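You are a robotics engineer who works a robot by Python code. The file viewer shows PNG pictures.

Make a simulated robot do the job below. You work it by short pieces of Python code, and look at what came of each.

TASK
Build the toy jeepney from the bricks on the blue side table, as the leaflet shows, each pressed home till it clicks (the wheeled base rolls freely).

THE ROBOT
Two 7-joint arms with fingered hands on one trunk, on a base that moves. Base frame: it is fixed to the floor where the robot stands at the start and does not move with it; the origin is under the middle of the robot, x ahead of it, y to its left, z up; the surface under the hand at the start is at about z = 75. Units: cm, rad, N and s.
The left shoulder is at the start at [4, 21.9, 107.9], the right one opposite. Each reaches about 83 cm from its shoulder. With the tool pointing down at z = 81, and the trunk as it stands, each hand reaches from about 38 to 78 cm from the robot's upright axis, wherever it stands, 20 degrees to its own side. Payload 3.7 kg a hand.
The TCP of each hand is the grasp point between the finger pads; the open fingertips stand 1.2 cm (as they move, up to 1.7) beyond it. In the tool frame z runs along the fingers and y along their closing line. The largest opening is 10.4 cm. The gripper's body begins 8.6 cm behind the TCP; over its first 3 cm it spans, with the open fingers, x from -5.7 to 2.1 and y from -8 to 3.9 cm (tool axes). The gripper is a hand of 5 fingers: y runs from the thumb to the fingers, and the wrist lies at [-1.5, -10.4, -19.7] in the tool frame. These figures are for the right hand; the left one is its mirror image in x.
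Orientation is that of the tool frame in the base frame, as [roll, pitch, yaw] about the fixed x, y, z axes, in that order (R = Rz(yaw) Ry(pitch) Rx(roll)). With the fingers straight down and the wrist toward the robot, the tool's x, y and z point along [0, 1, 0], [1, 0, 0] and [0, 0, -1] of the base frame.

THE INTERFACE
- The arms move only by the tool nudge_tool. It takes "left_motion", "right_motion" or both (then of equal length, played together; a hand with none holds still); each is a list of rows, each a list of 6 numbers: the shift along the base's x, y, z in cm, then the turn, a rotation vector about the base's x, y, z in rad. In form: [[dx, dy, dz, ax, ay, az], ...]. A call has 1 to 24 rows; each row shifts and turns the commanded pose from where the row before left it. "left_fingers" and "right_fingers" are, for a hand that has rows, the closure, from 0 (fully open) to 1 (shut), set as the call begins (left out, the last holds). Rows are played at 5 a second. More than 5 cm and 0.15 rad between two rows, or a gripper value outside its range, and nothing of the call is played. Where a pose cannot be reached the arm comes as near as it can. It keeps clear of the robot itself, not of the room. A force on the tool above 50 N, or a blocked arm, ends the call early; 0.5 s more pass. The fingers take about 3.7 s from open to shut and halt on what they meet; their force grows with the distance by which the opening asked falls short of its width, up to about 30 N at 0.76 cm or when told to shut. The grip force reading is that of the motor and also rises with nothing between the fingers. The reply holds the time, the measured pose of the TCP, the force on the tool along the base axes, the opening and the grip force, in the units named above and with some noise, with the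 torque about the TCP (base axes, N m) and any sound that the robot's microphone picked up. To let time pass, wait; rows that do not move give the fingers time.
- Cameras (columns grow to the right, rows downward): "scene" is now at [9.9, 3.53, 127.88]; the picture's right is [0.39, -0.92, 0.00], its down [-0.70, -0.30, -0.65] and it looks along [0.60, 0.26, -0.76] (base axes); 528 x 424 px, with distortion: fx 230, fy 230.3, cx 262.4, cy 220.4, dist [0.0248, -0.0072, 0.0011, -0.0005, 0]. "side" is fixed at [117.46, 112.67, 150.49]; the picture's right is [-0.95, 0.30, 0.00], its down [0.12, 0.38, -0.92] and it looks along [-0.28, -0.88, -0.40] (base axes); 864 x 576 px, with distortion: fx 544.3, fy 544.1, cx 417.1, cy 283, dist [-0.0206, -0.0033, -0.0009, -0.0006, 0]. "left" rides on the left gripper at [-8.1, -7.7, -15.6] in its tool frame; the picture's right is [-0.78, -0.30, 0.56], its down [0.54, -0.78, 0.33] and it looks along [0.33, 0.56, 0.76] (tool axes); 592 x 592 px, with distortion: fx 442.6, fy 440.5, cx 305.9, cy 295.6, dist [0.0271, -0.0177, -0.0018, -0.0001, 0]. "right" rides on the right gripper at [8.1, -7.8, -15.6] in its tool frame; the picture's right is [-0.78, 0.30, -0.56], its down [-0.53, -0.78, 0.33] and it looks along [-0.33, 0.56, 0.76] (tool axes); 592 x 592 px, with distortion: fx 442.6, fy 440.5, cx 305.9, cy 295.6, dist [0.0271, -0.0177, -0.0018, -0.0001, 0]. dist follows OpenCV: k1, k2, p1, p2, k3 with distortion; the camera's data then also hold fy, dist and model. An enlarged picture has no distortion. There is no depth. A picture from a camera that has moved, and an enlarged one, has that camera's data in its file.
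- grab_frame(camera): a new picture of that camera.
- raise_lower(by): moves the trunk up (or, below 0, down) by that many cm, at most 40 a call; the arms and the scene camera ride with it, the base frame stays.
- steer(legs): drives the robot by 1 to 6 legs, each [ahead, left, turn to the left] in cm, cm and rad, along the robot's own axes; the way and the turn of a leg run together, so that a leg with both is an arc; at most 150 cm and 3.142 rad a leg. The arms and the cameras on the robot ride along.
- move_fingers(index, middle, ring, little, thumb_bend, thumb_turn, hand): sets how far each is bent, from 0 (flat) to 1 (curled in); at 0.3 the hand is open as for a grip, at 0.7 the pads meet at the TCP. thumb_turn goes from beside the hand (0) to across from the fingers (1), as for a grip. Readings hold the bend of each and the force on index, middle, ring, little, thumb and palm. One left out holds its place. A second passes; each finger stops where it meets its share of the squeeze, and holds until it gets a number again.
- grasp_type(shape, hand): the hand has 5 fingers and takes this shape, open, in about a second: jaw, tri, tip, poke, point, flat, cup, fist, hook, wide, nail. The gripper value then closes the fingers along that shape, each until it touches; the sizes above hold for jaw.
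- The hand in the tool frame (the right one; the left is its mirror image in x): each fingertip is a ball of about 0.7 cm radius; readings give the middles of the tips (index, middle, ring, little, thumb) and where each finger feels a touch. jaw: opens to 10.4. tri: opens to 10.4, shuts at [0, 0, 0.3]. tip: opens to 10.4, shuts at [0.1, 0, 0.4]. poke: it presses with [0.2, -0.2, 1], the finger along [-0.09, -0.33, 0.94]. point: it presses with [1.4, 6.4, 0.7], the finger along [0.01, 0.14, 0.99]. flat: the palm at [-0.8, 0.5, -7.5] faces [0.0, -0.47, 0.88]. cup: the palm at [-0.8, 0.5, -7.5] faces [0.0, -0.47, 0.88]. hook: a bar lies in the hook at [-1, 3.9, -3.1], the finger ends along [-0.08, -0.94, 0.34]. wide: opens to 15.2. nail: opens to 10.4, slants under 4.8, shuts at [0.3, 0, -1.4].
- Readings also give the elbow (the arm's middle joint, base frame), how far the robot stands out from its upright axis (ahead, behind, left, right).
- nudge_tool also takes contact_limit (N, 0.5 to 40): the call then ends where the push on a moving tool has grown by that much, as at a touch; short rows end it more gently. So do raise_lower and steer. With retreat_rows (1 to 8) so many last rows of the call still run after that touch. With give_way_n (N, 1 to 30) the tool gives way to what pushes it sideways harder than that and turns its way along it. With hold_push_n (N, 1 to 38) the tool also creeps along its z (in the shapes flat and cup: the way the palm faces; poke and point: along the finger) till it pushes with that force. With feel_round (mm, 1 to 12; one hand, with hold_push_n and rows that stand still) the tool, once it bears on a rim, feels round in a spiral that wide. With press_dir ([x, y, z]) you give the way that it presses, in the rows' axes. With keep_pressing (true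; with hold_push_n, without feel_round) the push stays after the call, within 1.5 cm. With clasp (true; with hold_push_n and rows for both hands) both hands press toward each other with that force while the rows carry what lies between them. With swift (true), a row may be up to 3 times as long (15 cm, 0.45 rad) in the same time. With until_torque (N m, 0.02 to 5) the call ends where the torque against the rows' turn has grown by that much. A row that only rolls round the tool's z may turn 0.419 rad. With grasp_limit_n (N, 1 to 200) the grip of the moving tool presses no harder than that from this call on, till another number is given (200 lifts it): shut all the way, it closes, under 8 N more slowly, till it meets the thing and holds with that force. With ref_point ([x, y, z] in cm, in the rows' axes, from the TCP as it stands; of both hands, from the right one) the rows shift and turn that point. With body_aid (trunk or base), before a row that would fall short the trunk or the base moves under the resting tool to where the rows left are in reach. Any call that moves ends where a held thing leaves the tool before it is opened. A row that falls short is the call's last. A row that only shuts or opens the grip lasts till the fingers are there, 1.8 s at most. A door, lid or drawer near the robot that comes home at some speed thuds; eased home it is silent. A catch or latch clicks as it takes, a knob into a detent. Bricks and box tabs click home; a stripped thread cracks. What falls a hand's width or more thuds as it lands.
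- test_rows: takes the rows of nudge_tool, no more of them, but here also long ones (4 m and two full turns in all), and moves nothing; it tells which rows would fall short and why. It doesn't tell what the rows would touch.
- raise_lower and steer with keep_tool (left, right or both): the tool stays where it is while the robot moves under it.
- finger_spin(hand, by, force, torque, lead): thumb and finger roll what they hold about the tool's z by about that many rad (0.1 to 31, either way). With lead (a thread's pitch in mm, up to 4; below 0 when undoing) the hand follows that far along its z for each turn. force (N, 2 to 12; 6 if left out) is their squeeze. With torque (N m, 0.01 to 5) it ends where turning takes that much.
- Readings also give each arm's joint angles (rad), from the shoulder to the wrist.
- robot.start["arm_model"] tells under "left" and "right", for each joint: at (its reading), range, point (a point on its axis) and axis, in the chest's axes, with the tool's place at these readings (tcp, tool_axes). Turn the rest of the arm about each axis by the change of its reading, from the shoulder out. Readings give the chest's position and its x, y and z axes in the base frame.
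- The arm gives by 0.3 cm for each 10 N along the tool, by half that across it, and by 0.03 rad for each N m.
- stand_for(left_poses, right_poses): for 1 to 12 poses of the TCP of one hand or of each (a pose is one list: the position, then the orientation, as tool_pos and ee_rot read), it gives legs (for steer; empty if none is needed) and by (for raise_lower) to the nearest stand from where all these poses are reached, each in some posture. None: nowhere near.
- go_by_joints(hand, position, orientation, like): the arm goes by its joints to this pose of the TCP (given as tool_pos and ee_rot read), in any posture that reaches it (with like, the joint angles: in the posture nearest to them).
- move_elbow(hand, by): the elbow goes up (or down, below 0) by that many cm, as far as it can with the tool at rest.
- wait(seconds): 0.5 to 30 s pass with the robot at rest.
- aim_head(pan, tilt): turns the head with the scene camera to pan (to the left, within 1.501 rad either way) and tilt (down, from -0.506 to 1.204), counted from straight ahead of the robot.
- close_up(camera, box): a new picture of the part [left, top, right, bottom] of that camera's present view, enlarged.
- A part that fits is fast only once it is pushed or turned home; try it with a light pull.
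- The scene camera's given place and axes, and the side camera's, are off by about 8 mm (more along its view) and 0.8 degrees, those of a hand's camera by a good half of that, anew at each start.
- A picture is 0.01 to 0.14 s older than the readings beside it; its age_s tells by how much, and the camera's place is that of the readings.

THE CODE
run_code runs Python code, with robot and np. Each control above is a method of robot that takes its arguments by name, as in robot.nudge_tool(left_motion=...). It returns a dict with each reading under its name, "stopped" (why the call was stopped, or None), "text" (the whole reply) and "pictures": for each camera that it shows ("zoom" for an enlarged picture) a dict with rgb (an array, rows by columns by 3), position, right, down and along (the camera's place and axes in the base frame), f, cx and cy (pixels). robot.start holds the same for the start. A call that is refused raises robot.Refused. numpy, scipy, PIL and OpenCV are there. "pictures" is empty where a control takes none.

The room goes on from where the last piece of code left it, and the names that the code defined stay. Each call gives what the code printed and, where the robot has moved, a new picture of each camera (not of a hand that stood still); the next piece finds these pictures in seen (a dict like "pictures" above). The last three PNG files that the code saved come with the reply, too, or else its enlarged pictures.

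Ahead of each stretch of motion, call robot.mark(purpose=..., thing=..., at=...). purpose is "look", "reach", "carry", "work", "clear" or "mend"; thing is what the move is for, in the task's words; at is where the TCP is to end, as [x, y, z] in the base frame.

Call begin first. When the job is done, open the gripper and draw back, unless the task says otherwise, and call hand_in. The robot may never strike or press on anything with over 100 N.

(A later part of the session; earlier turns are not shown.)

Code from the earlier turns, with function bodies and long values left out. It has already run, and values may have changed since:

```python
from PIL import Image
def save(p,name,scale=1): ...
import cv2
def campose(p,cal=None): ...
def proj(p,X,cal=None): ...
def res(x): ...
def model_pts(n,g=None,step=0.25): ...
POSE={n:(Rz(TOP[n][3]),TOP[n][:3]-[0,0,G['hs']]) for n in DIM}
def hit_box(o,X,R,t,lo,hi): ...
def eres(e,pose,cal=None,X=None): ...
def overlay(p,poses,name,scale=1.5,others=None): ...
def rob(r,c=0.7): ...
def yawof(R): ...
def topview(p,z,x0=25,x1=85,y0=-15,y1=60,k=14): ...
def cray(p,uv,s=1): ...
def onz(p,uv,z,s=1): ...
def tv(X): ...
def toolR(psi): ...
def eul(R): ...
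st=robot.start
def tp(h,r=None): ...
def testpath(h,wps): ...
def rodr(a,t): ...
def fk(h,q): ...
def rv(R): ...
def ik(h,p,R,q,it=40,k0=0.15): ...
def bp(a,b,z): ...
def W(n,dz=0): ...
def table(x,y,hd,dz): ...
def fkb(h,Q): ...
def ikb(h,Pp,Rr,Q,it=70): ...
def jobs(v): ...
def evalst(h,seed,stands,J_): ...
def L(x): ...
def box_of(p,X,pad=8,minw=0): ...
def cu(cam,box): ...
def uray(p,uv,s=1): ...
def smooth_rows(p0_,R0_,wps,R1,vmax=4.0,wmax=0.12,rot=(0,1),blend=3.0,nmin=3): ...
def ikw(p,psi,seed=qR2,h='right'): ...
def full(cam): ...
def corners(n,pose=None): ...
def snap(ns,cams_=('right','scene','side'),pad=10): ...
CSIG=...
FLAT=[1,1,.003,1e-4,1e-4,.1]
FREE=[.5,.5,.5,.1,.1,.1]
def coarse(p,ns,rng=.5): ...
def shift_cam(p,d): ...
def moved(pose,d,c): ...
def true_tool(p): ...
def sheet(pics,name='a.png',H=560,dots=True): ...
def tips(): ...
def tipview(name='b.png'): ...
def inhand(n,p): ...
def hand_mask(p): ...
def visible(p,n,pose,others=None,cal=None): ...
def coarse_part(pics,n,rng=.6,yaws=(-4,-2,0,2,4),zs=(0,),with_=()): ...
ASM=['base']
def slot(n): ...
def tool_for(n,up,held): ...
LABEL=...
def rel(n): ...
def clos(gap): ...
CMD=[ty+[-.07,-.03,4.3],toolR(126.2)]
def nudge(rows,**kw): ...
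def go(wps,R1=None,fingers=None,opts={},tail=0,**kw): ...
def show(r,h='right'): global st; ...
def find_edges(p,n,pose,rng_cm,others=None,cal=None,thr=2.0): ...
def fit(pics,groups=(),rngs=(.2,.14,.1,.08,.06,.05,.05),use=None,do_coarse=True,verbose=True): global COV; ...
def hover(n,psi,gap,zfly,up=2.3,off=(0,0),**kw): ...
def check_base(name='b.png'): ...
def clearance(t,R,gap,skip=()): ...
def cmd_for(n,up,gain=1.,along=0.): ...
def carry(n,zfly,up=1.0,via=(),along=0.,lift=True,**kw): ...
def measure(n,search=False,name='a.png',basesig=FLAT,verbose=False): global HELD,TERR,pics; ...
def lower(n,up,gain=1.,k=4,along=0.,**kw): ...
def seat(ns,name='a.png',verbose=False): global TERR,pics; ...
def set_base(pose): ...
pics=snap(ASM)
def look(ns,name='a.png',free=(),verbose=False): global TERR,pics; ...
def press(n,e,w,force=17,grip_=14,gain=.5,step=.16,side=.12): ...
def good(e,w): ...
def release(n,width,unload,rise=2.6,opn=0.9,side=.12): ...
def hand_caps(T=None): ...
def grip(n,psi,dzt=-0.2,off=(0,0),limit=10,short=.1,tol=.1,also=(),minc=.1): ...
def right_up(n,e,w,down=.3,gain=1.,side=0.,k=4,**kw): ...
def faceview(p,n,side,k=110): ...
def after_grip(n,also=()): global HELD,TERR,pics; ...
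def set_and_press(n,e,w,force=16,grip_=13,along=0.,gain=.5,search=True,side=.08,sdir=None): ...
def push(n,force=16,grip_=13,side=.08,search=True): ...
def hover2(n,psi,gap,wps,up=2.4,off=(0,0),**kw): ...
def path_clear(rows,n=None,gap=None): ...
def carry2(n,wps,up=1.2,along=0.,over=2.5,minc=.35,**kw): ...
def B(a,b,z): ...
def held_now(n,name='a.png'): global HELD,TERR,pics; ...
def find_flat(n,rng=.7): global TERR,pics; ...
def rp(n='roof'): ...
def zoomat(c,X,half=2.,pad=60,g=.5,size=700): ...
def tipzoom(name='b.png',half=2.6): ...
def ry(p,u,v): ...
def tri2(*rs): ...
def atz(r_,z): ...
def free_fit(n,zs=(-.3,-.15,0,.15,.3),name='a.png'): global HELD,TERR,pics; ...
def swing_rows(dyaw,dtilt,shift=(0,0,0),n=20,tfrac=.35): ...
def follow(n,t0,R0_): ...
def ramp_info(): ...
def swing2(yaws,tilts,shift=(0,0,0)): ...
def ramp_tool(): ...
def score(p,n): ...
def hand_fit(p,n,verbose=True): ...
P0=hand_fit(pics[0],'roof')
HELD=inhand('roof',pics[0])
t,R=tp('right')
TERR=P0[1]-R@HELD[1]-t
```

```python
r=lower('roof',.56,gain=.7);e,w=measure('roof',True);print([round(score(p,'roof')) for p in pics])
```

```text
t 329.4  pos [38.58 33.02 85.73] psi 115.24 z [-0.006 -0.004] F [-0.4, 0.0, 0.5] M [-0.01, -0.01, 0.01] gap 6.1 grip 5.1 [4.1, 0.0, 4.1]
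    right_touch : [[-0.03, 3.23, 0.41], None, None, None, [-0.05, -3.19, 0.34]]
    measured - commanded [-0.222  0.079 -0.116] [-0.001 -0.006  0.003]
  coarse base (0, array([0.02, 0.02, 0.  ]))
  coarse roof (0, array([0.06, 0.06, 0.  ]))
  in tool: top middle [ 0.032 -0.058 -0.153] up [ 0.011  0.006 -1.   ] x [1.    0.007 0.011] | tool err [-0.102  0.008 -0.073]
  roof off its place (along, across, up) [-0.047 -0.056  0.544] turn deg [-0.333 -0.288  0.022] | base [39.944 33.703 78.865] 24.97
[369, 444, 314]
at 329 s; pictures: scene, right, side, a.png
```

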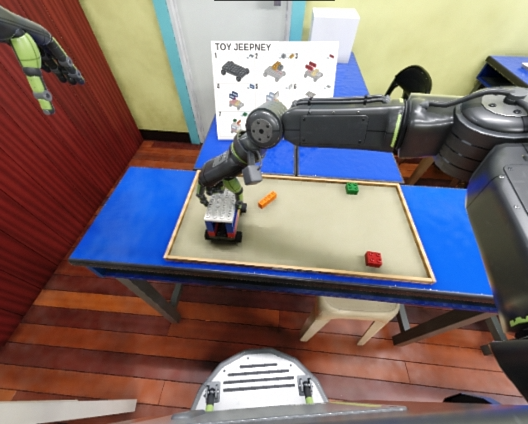

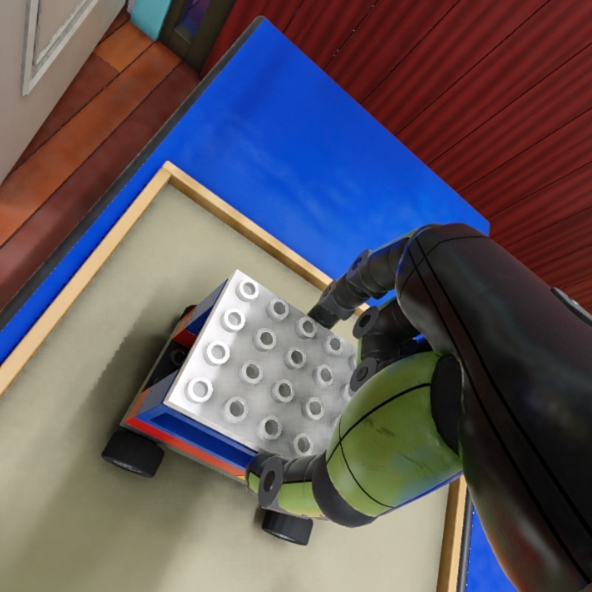

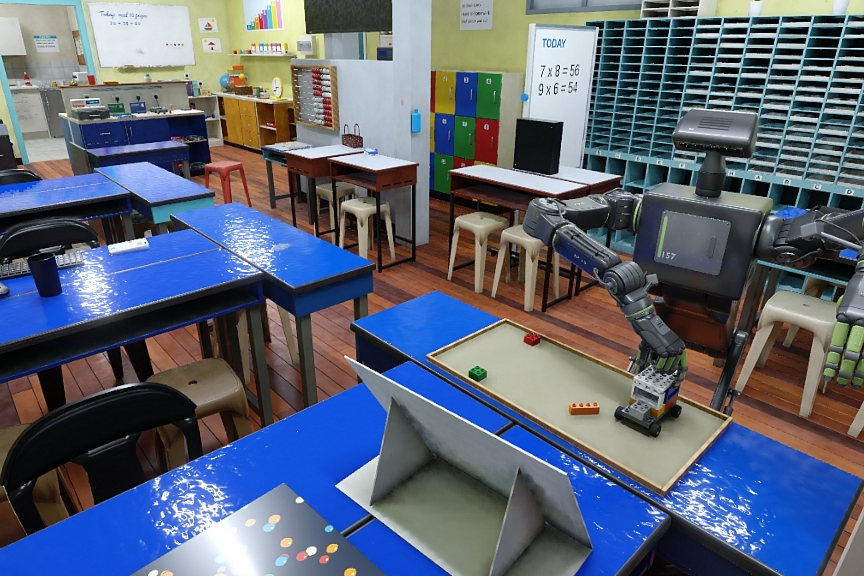

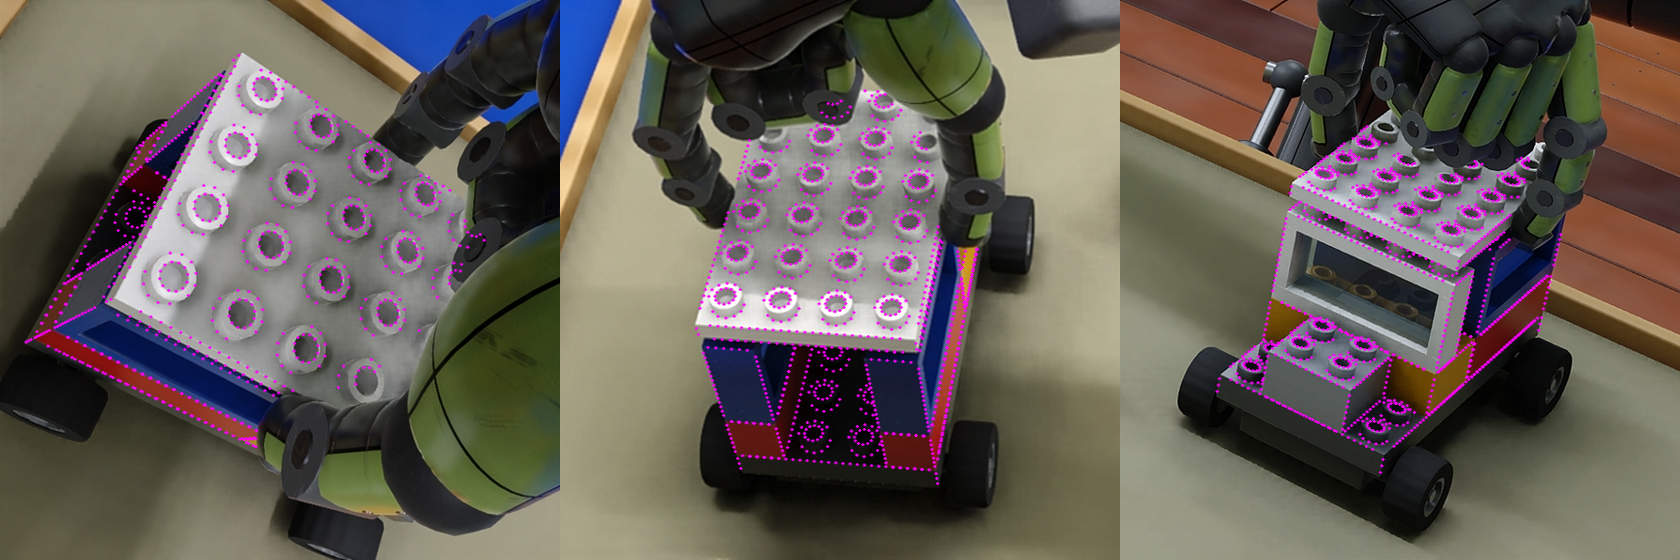

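```python
Rb_=POSE['base'][0];c=-Rb_@[e[0],e[1],0]*.9;ww=-Rb_@w*.3
r=nudge([np.r_[c[:2],-.03,ww]]+[[0,0,-.105,0,0,0]]*3);e,w=measure('roof',True);tips()
```

```text
t 330.4  pos [38.77 33.11 85.47] psi 115.30 z [-0.011  0.004] F [0.4, -0.6, 3.3] M [-0.01, -0.01, 0.02] gap 6.15 grip 4.8 [4.7, 0.1, 4.1]
    right_touch : [[0.03, 3.25, 0.45], None, None, None, [-0.1, -3.16, 0.31]]
    measured - commanded [-0.049  0.105 -0.031] [ 0.006 -0.004  0.004]
  coarse base (0, array([0.02, 0.02, 0.  ]))
  coarse roof (1.5, array([0.  , 0.06, 0.15]))
  in tool: top middle [ 0.039 -0.023 -0.292] up [ 0.006  0.011 -1.   ] x [ 1.    -0.009  0.006] | tool err [-0.166 -0.001 -0.085]
  roof off its place (along, across, up) [ 0.088 -0.001  0.41 ] turn deg [-0.015  0.034  0.832] | base [39.947 33.705 78.866] 24.97
   tips [[-0.09, 3.71, 0.37], [-0.91, -0.28, -5.66], [-0.04, -3.81, 0.28]] [0.47, 1.0, 1.0, 1.0, 0.45, 1.0]
at 330 s; pictures: scene, side, a.png
```

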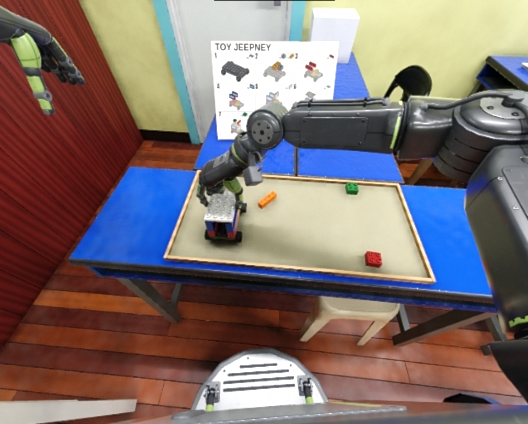

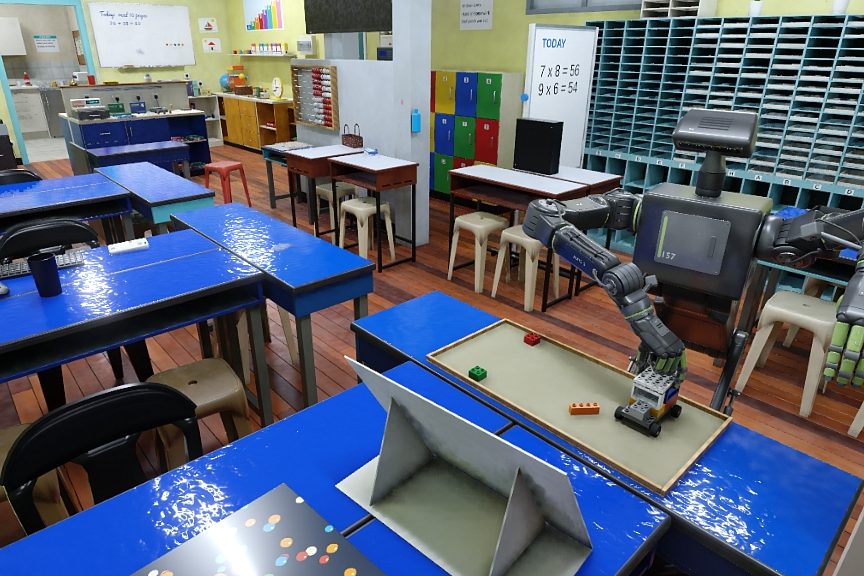

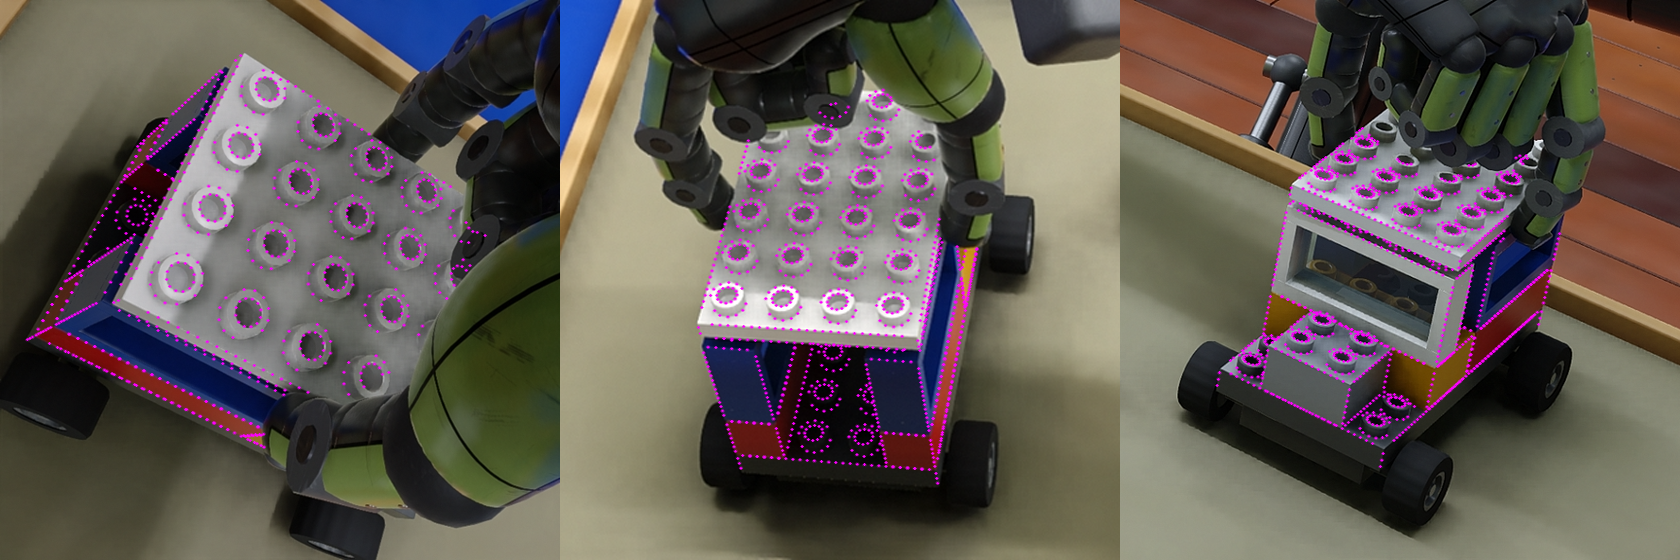

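```python
u=POSE['base'][0][:,0]
r=nudge([np.r_[-u[:2]*.02,.09,0,0,-.003],np.r_[-u[:2]*.04,.04,0,0,-.005],np.r_[-u[:2]*.02,0,0,0,-.002]]);e,w=measure('roof',True);tips()
```

```text
t 331.0  pos [38.57 33.11 85.51] psi 114.90 z [-0.013  0.002] F [-0.1, 0.3, 1.8] M [-0.01, 0.0, 0.01] gap 6.15 grip 4.8 [4.4, 0.1, 4.3]
    right_touch : [[0.01, 3.25, 0.41], None, None, None, [-0.17, -3.24, 0.29]]
    measured - commanded [-0.176  0.139 -0.121] [ 0.004 -0.001  0.007]
  coarse base (0, array([-0.1 , -0.04,  0.  ]))
  coarse roof (0, array([ 0.12, -0.06,  0.  ]))
  in tool: top middle [-0.066 -0.117 -0.271] up [ 0.012  0.011 -1.   ] x [ 1.    -0.014  0.011] | tool err [-0.211 -0.016 -0.102]
  roof off its place (along, across, up) [ 0.091 -0.004  0.409] turn deg [-0.003  0.026  0.787] | base [39.833 33.652 78.866] 24.97
   tips [[-0.09, 3.71, 0.37], [-0.91, -0.28, -5.66], [-0.04, -3.81, 0.28]] [0.47, 1.0, 1.0, 1.0, 0.45, 1.0]
at 331 s; pictures: scene, side, a.png
```

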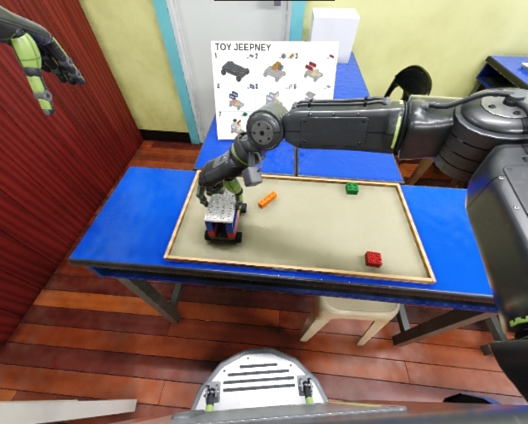

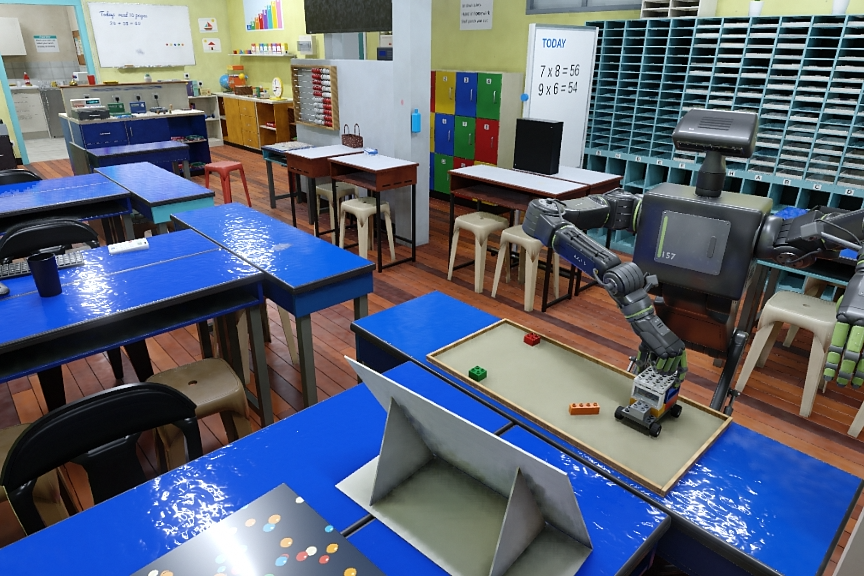

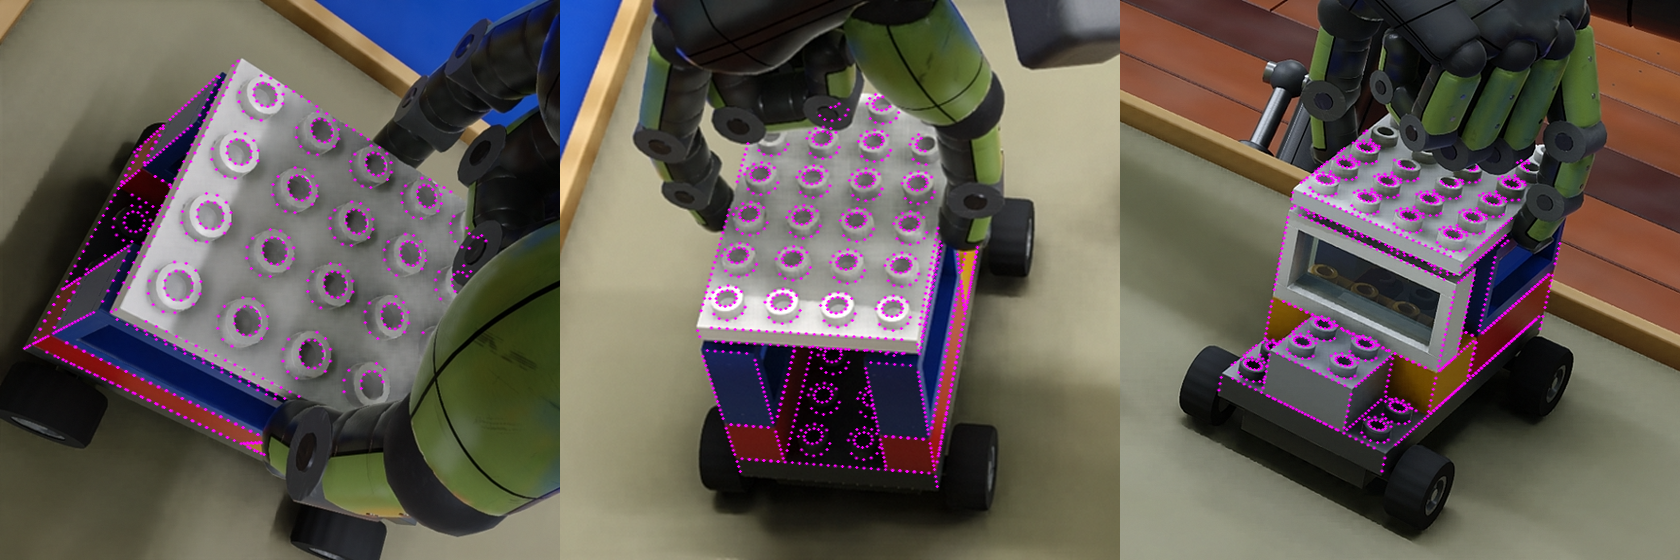

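```python
r=nudge([[0,0,.11,0,0,0],[0,0,.09,0,0,0]]);e,w=measure('roof',True);tips()
```

```text
t 331.9  pos [38.7  33.06 85.72] psi 114.90 z [-0.013  0.002] F [-0.5, 0.6, -0.8] M [0.01, 0.0, -0.02] gap 6.15 grip 5.4 [4.2, 0.0, 4.2]
    right_touch : [[0.01, 3.13, 0.44], None, None, None, [0.02, -3.17, 0.24]]
    measured - commanded [-0.046  0.089 -0.111] [ 0.004 -0.001  0.007]
  coarse base (0, array([-0.04, -0.04,  0.  ]))
  coarse roof (0, array([-0.24,  0.06, -0.15]))
  in tool: top middle [ 0.119  0.044 -0.096] up [ 0.018  0.007 -1.   ] x [ 1.    -0.003  0.018] | tool err [-0.112 -0.096 -0.063]
  roof off its place (along, across, up) [ 0.092 -0.054  0.487] turn deg [ 0.219 -0.366  0.123] | base [39.805 33.639 78.867] 24.97
   tips [[-0.09, 3.71, 0.37], [-0.91, -0.28, -5.66], [0.04, -3.81, 0.21]] [0.47, 1.0, 1.0, 1.0, 0.45, 1.0]
at 332 s; pictures: scene, side, a.png
```

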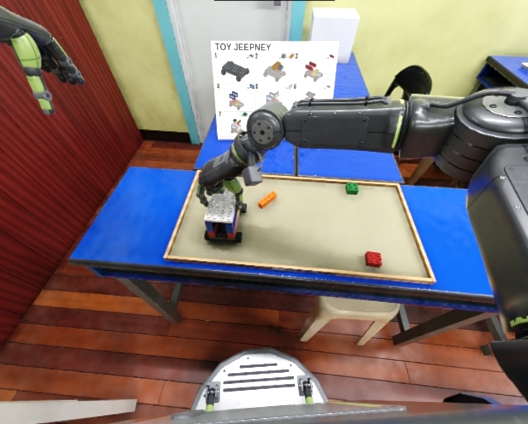

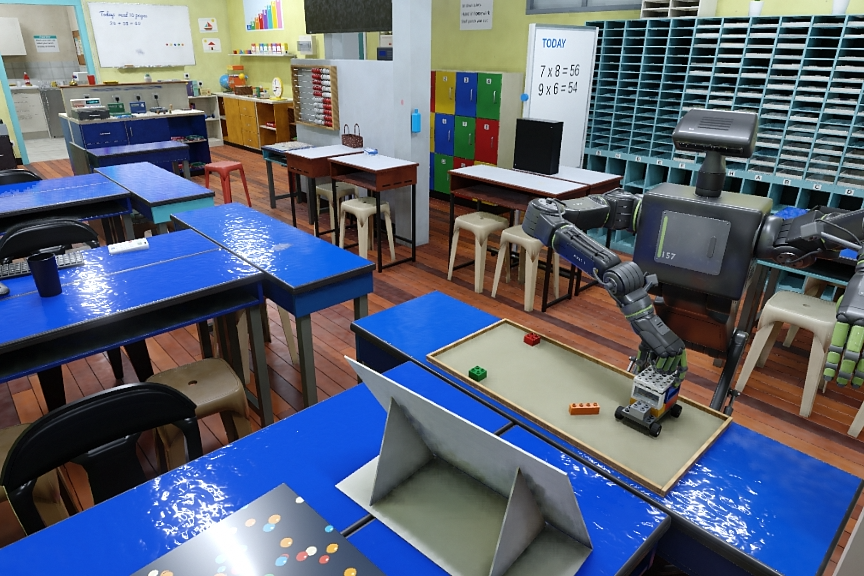

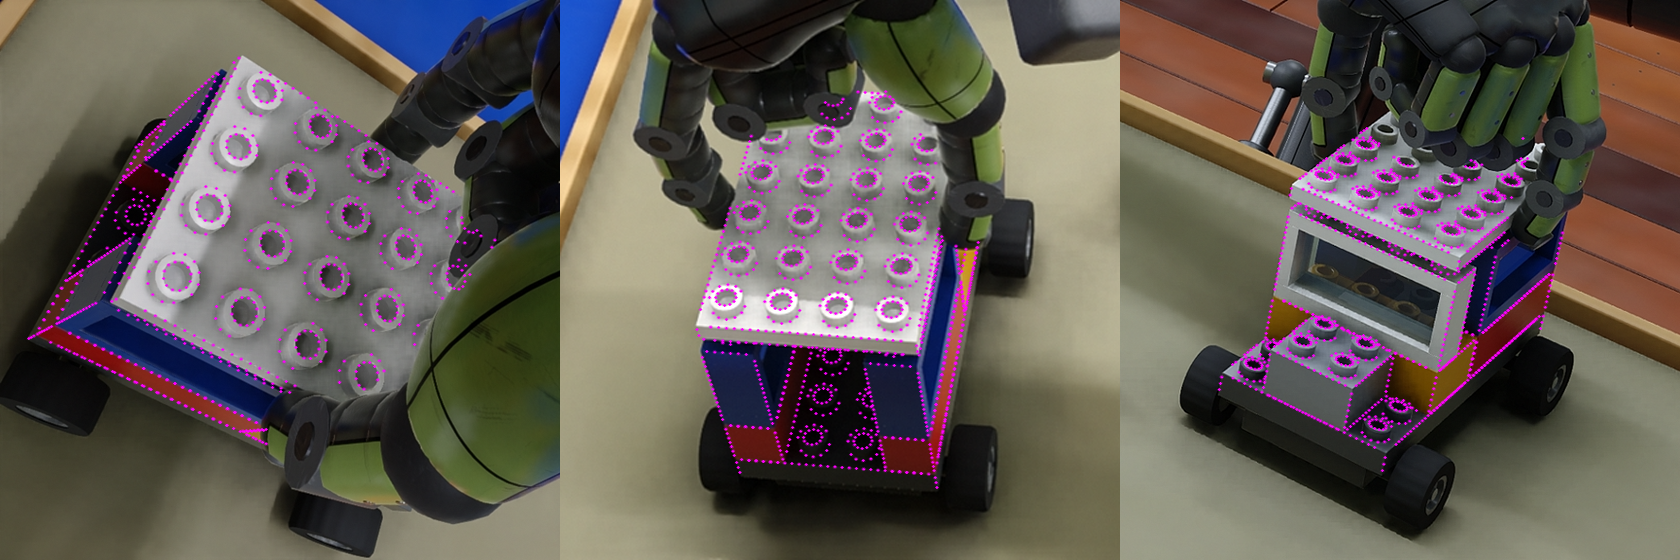

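```python
Rb_=POSE['base'][0];c=-Rb_@[e[0],e[1],0]
r=nudge([np.r_[c[:2],-.01,0,0,0]]);e,w=measure('roof',True)
if np.abs(e[:2]).max()<.045:
    r=nudge([[0,0,-.09,0,0,0]]*3);e,w=measure('roof',True)
```

```text
t 333.1  pos [38.44 32.96 85.65] psi 114.90 z [-0.013  0.002] F [-0.1, 0.0, -0.8] M [0.04, 0.04, 0.03] gap 5.98 grip 5.7 [4.4, 0.0, 4.3]
    right_touch : [[-0.03, 3.23, 0.31], None, None, None, [-0.01, -3.08, 0.28]]
    measured - commanded [-0.2   -0.021 -0.171] [ 0.004 -0.001  0.007]
  coarse base (0, array([0.02, 0.02, 0.  ]))
  coarse roof (0, array([0.24, 0.  , 0.15]))
  in tool: top middle [-0.062 -0.084 -0.265] up [ 0.012  0.018 -1.   ] x [1.    0.004 0.012] | tool err [-0.188 -0.004 -0.12 ]
  roof off its place (along, across, up) [-0.038 -0.057  0.524] turn deg [-0.394 -0.033 -0.238] | base [39.805 33.639 78.867] 24.97
at 333 s; pictures: scene, side, a.png
```

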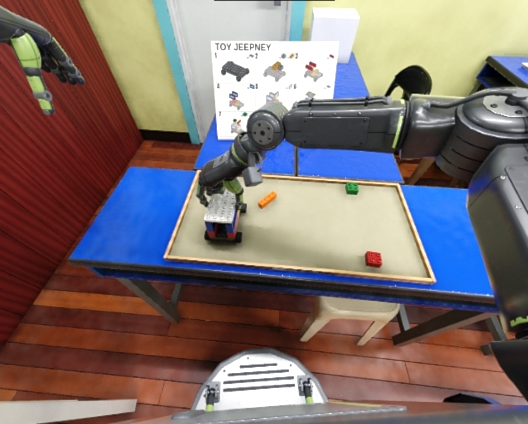

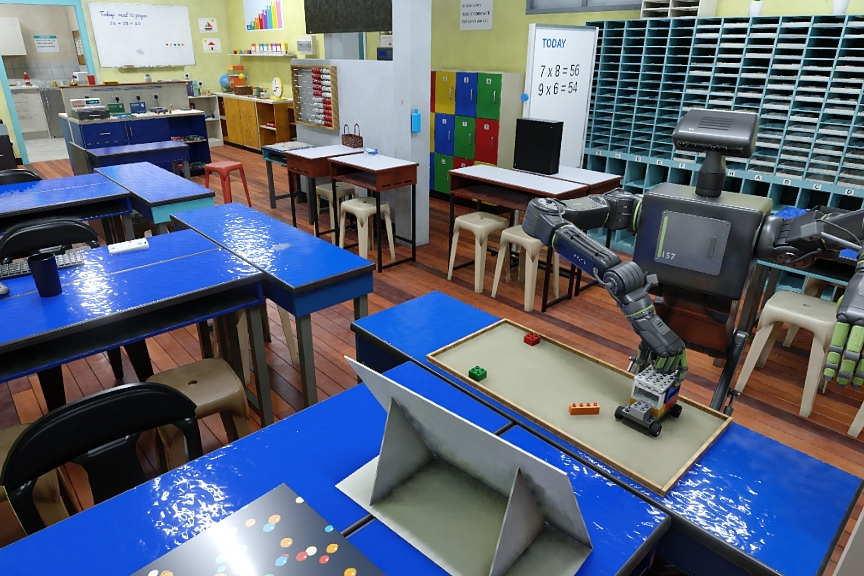

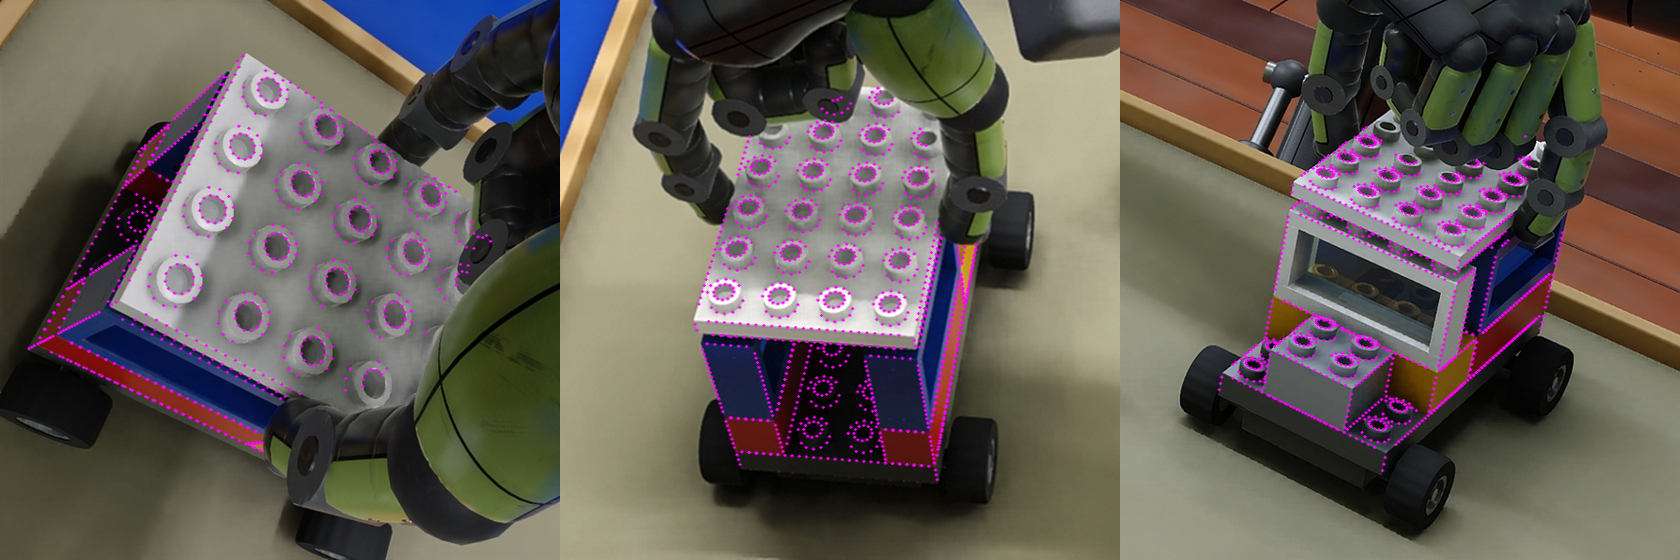

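```python
c=POSE['base'][0]@[-.005,.045,0]
r=nudge([np.r_[c[:2],-.03,0,0,0]]+[[0,0,-.085,0,0,0]]*3);e,w=measure('roof',True)
```

```text
t 334.0  pos [38.5  33.05 85.51] psi 114.90 z [-0.013  0.002] F [1.1, -0.5, 1.5] M [0.01, 0.0, 0.01] gap 5.98 grip 5.2 [3.8, 0.1, 4.6]
    right_touch : [[-0.05, 3.17, 0.42], None, None, None, [0.01, -3.17, 0.31]]
    measured - commanded [-0.117  0.031 -0.026] [ 0.004 -0.001  0.007]
  coarse base (0, array([-0.04, -0.04,  0.  ]))
  coarse roof (0, array([-0.18, -0.12,  0.  ]))
  in tool: top middle [ 0.143 -0.072 -0.165] up [ 0.013  0.015 -1.   ] x [1.    0.    0.013] | tool err [-0.088  0.032 -0.032]
  roof off its place (along, across, up) [-0.003  0.002  0.374] turn deg [-0.233 -0.123 -0.039] | base [39.766 33.624 78.868] 24.96
at 334 s; pictures: scene, side, a.png
```

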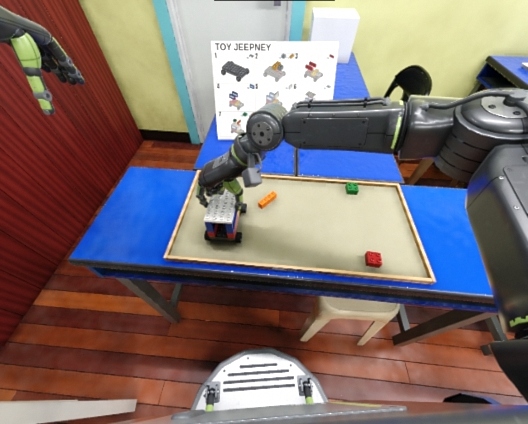

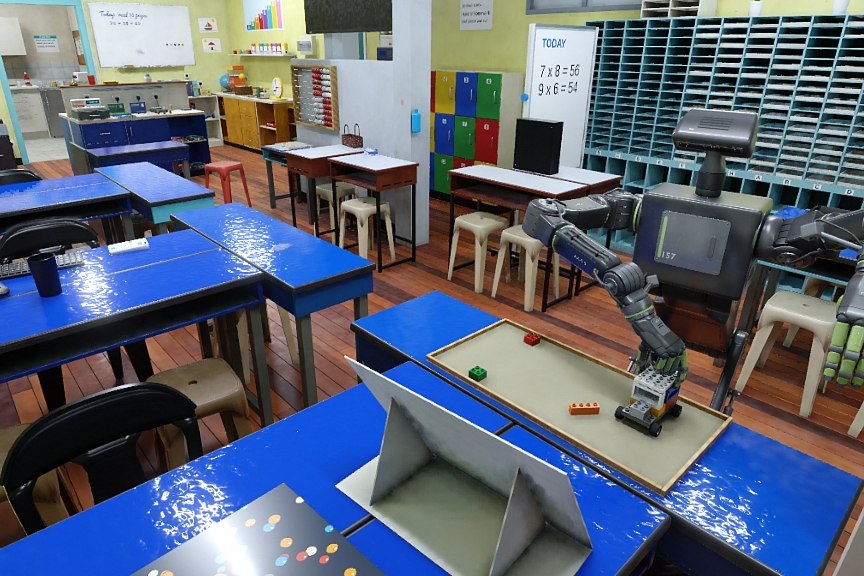

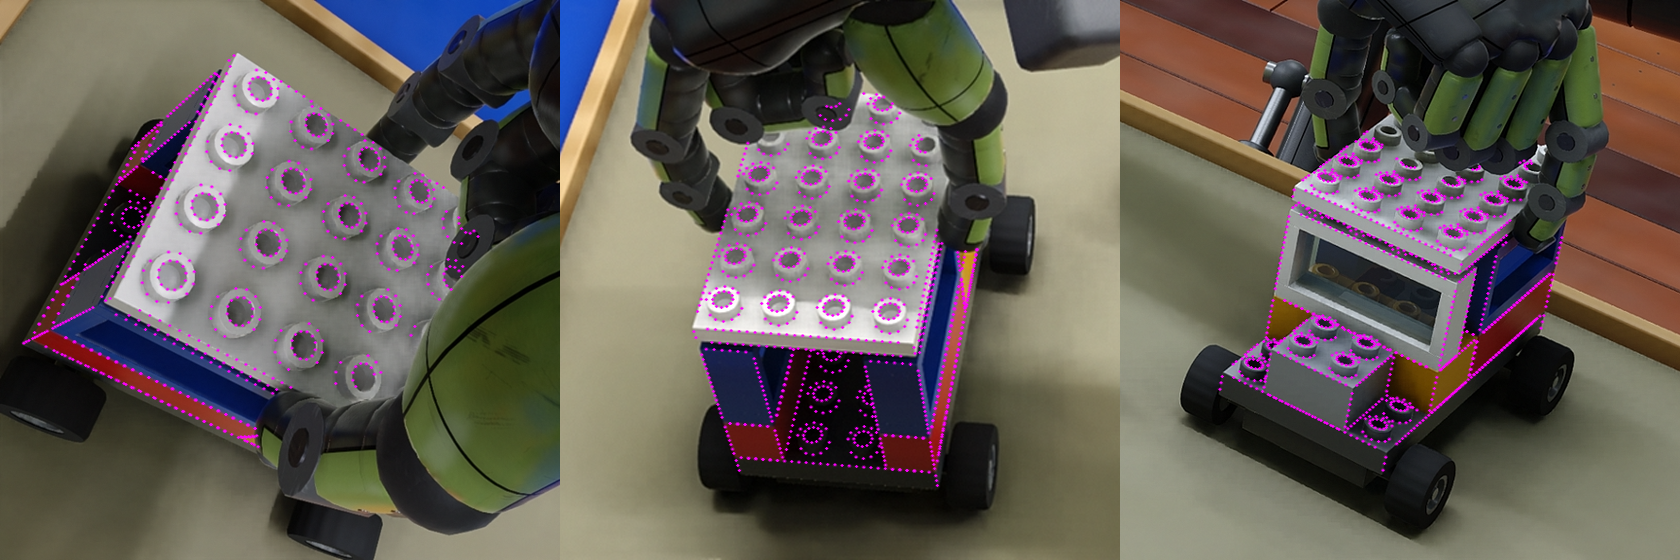

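```python
c=POSE['base'][0]@[0,-.04,0]
robot.mark(purpose='clear',thing=LABEL['roof'],at=L(CMD[0]+[0,0,2.8]))
r=nudge([np.r_[c[:2],-.03,0,0,0]]+[[0]*6]*3+[[0,0,a,0,0,0] for a in(.1,.4,.7,.8,.6,.3)],right_fingers=clos(7.4))
def measure_loose(n,name='a.png',cams_=('right','scene','side')):
    global pics,TERR
    pics=snap([m for m in ASM if m!=n]+[n],cams_);fixed=[p for p in pics if p['cam']!='right'];A=[m for m in ASM if m!=n]
    coarse_part(fixed,'base',.7,(-2,-1,0,1,2),with_=A[1:]+[n]);fit(pics,[(A+[n],FLAT)],use=[m for m in POSE if m!=n],verbose=False,rngs=(.2,.14,.1,.08))
    coarse_part(pics,n,.24,(-1.5,0,1.5),(-.35,-.18,0,.1));fit(pics,[(A,FLAT),([n],FREE)],do_coarse=False,verbose=False);sheet(pics,name)
    if pics[0]['cam']=='right': TERR=true_tool(pics[0])[0]-tp('right')[0]
    print('  scores',[round(score(p,n)) for p in pics]);return rel(n)
e,w=measure_loose('roof')
```

```text
t 337.1  pos [38.58 33.01 88.27] psi 114.90 z [-0.013  0.002] F [-0.6, 0.3, -0.3] M [0.0, -0.02, 0.0] gap 7.47 grip 0.0 [0.0, 0.1, 0.0]
    measured - commanded [-0.054  0.027 -0.136] [ 0.004 -0.001  0.007]
  coarse base (0, array([ 0.02, -0.04,  0.  ]))
  coarse roof (0, array([ 0.  , -0.06,  0.  ]))
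  scores [473, 575, 531]
  roof off its place (along, across, up) [-0.008 -0.002  0.37 ] turn deg [-0.268 -0.057 -0.013] | base [39.769 33.623 78.868] 24.96
at 337 s; pictures: scene, right, side, a.png
```

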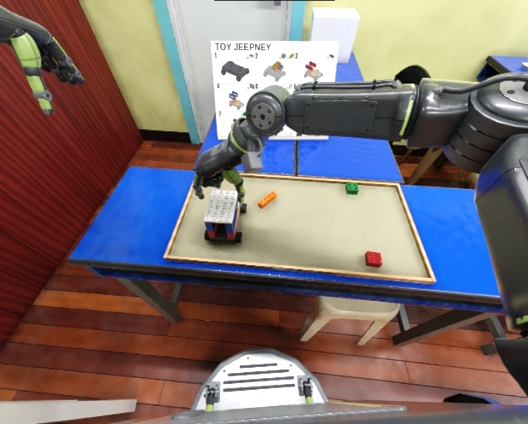

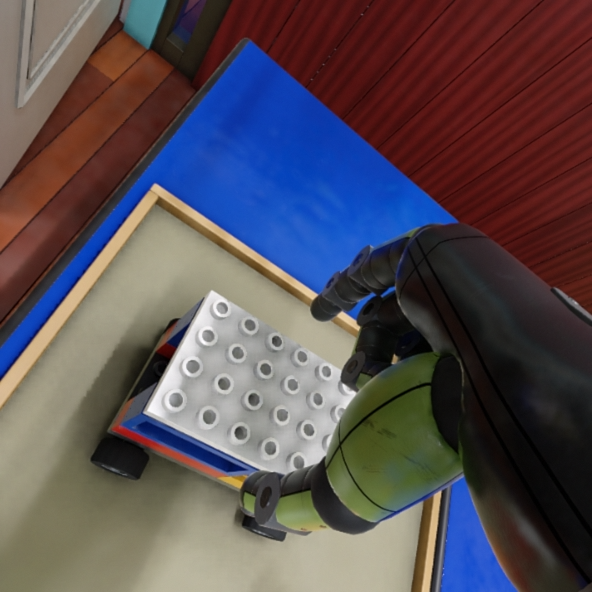

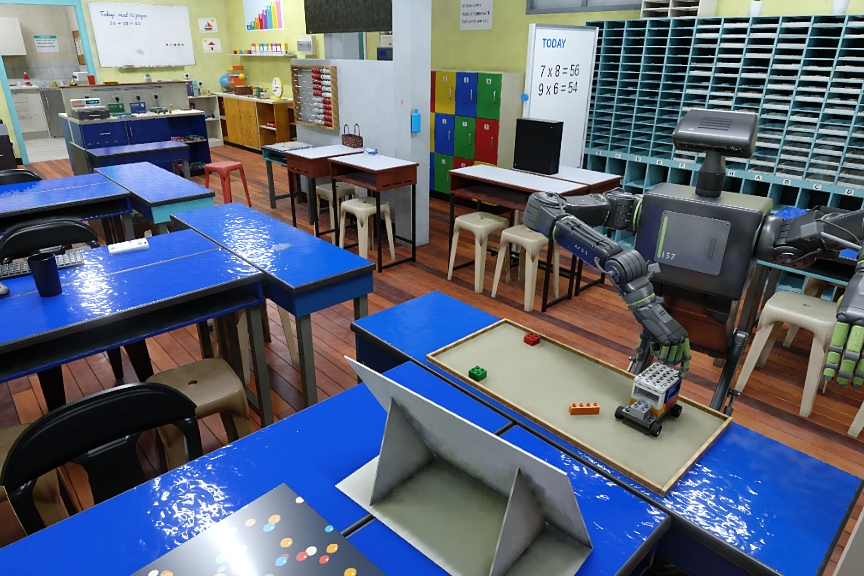

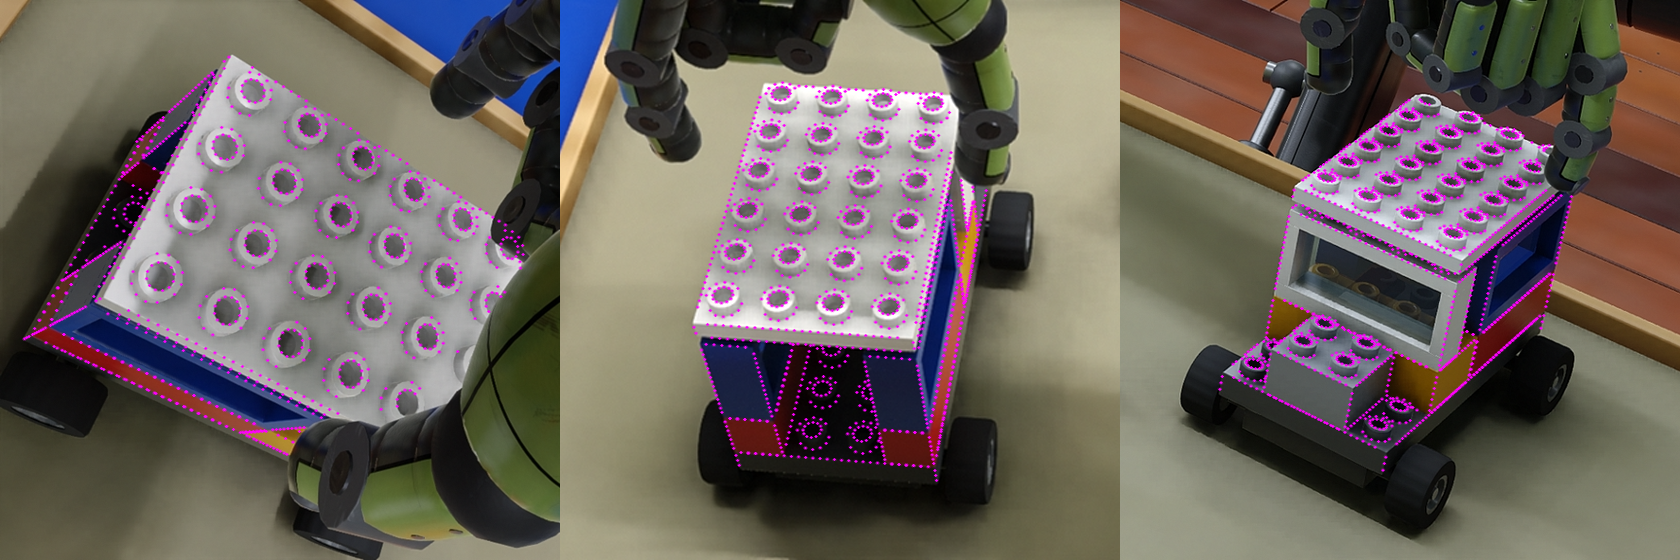

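```python
robot.mark(purpose='work',thing=LABEL['roof'],at=L(B(-2,-1.5,5.8)))
r=robot.grasp_type(shape='fist',hand='right');show(r);print(st['right_fingertips'],st['right_bend'])
def handview(name='b.png',off=(-1,0,-2.5),half=6.5,marks=()):
    t,R=tp('right');t=t+TERR;X=t+R@np.array(off,float);ims=[];out=[]
    for c,pad in (('side',52),('scene',40),('right',230)):
        f=full(c);u=proj(f,X[None])[0];H_,W_=f['rgb'].shape[:2];p=cu(c,[int(max(0,u[0]-pad)),int(max(0,u[1]-pad)),int(min(W_-1,u[0]+pad)),int(min(H_-1,u[1]+pad))])
        im=(255*(np.asarray(p['rgb'],np.uint8)/255.)**.6).astype(np.uint8);o,Rc=campose(p);uu=proj(p,X[None])[0];k=320/(half*p['f']/((X-o)@Rc[:,2]))
        im=cv2.warpAffine(im,np.array([[k,0,320-uu[0]*k],[0,k,320-uu[1]*k]]),(640,640),flags=cv2.INTER_CUBIC)
        for m in marks: q=(proj(p,(t+R@np.array(m,float))[None])[0]-uu)*k+320;cv2.circle(im,(int(q[0]),int(q[1])),3,(255,0,255),-1)
        ims.append(im);out.append((p,uu,k))
    Image.fromarray(np.concatenate(ims,1)).save(name);return out
HV=handview(marks=[(0,0,0)])
```

```text
t 338.7  pos [38.58 33.   88.26] psi 114.90 z [-0.013  0.002] F [-1.5, -0.3, 0.1] M [-0.01, 0.01, -0.02] gap 0.0 grip 0.0 [0.0, 0.0, 0.0]
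[[0.54, -0.63, -5.32], [-1.02, -0.73, -5.22], [-2.45, -1.01, -5.69], [-3.66, -1.0, -6.18], [2.16, 2.03, -1.87]] [0.97, 0.96, 0.96, 0.96, 0.87, 0.65]
at 339 s; pictures: scene, right, side, b.png
```

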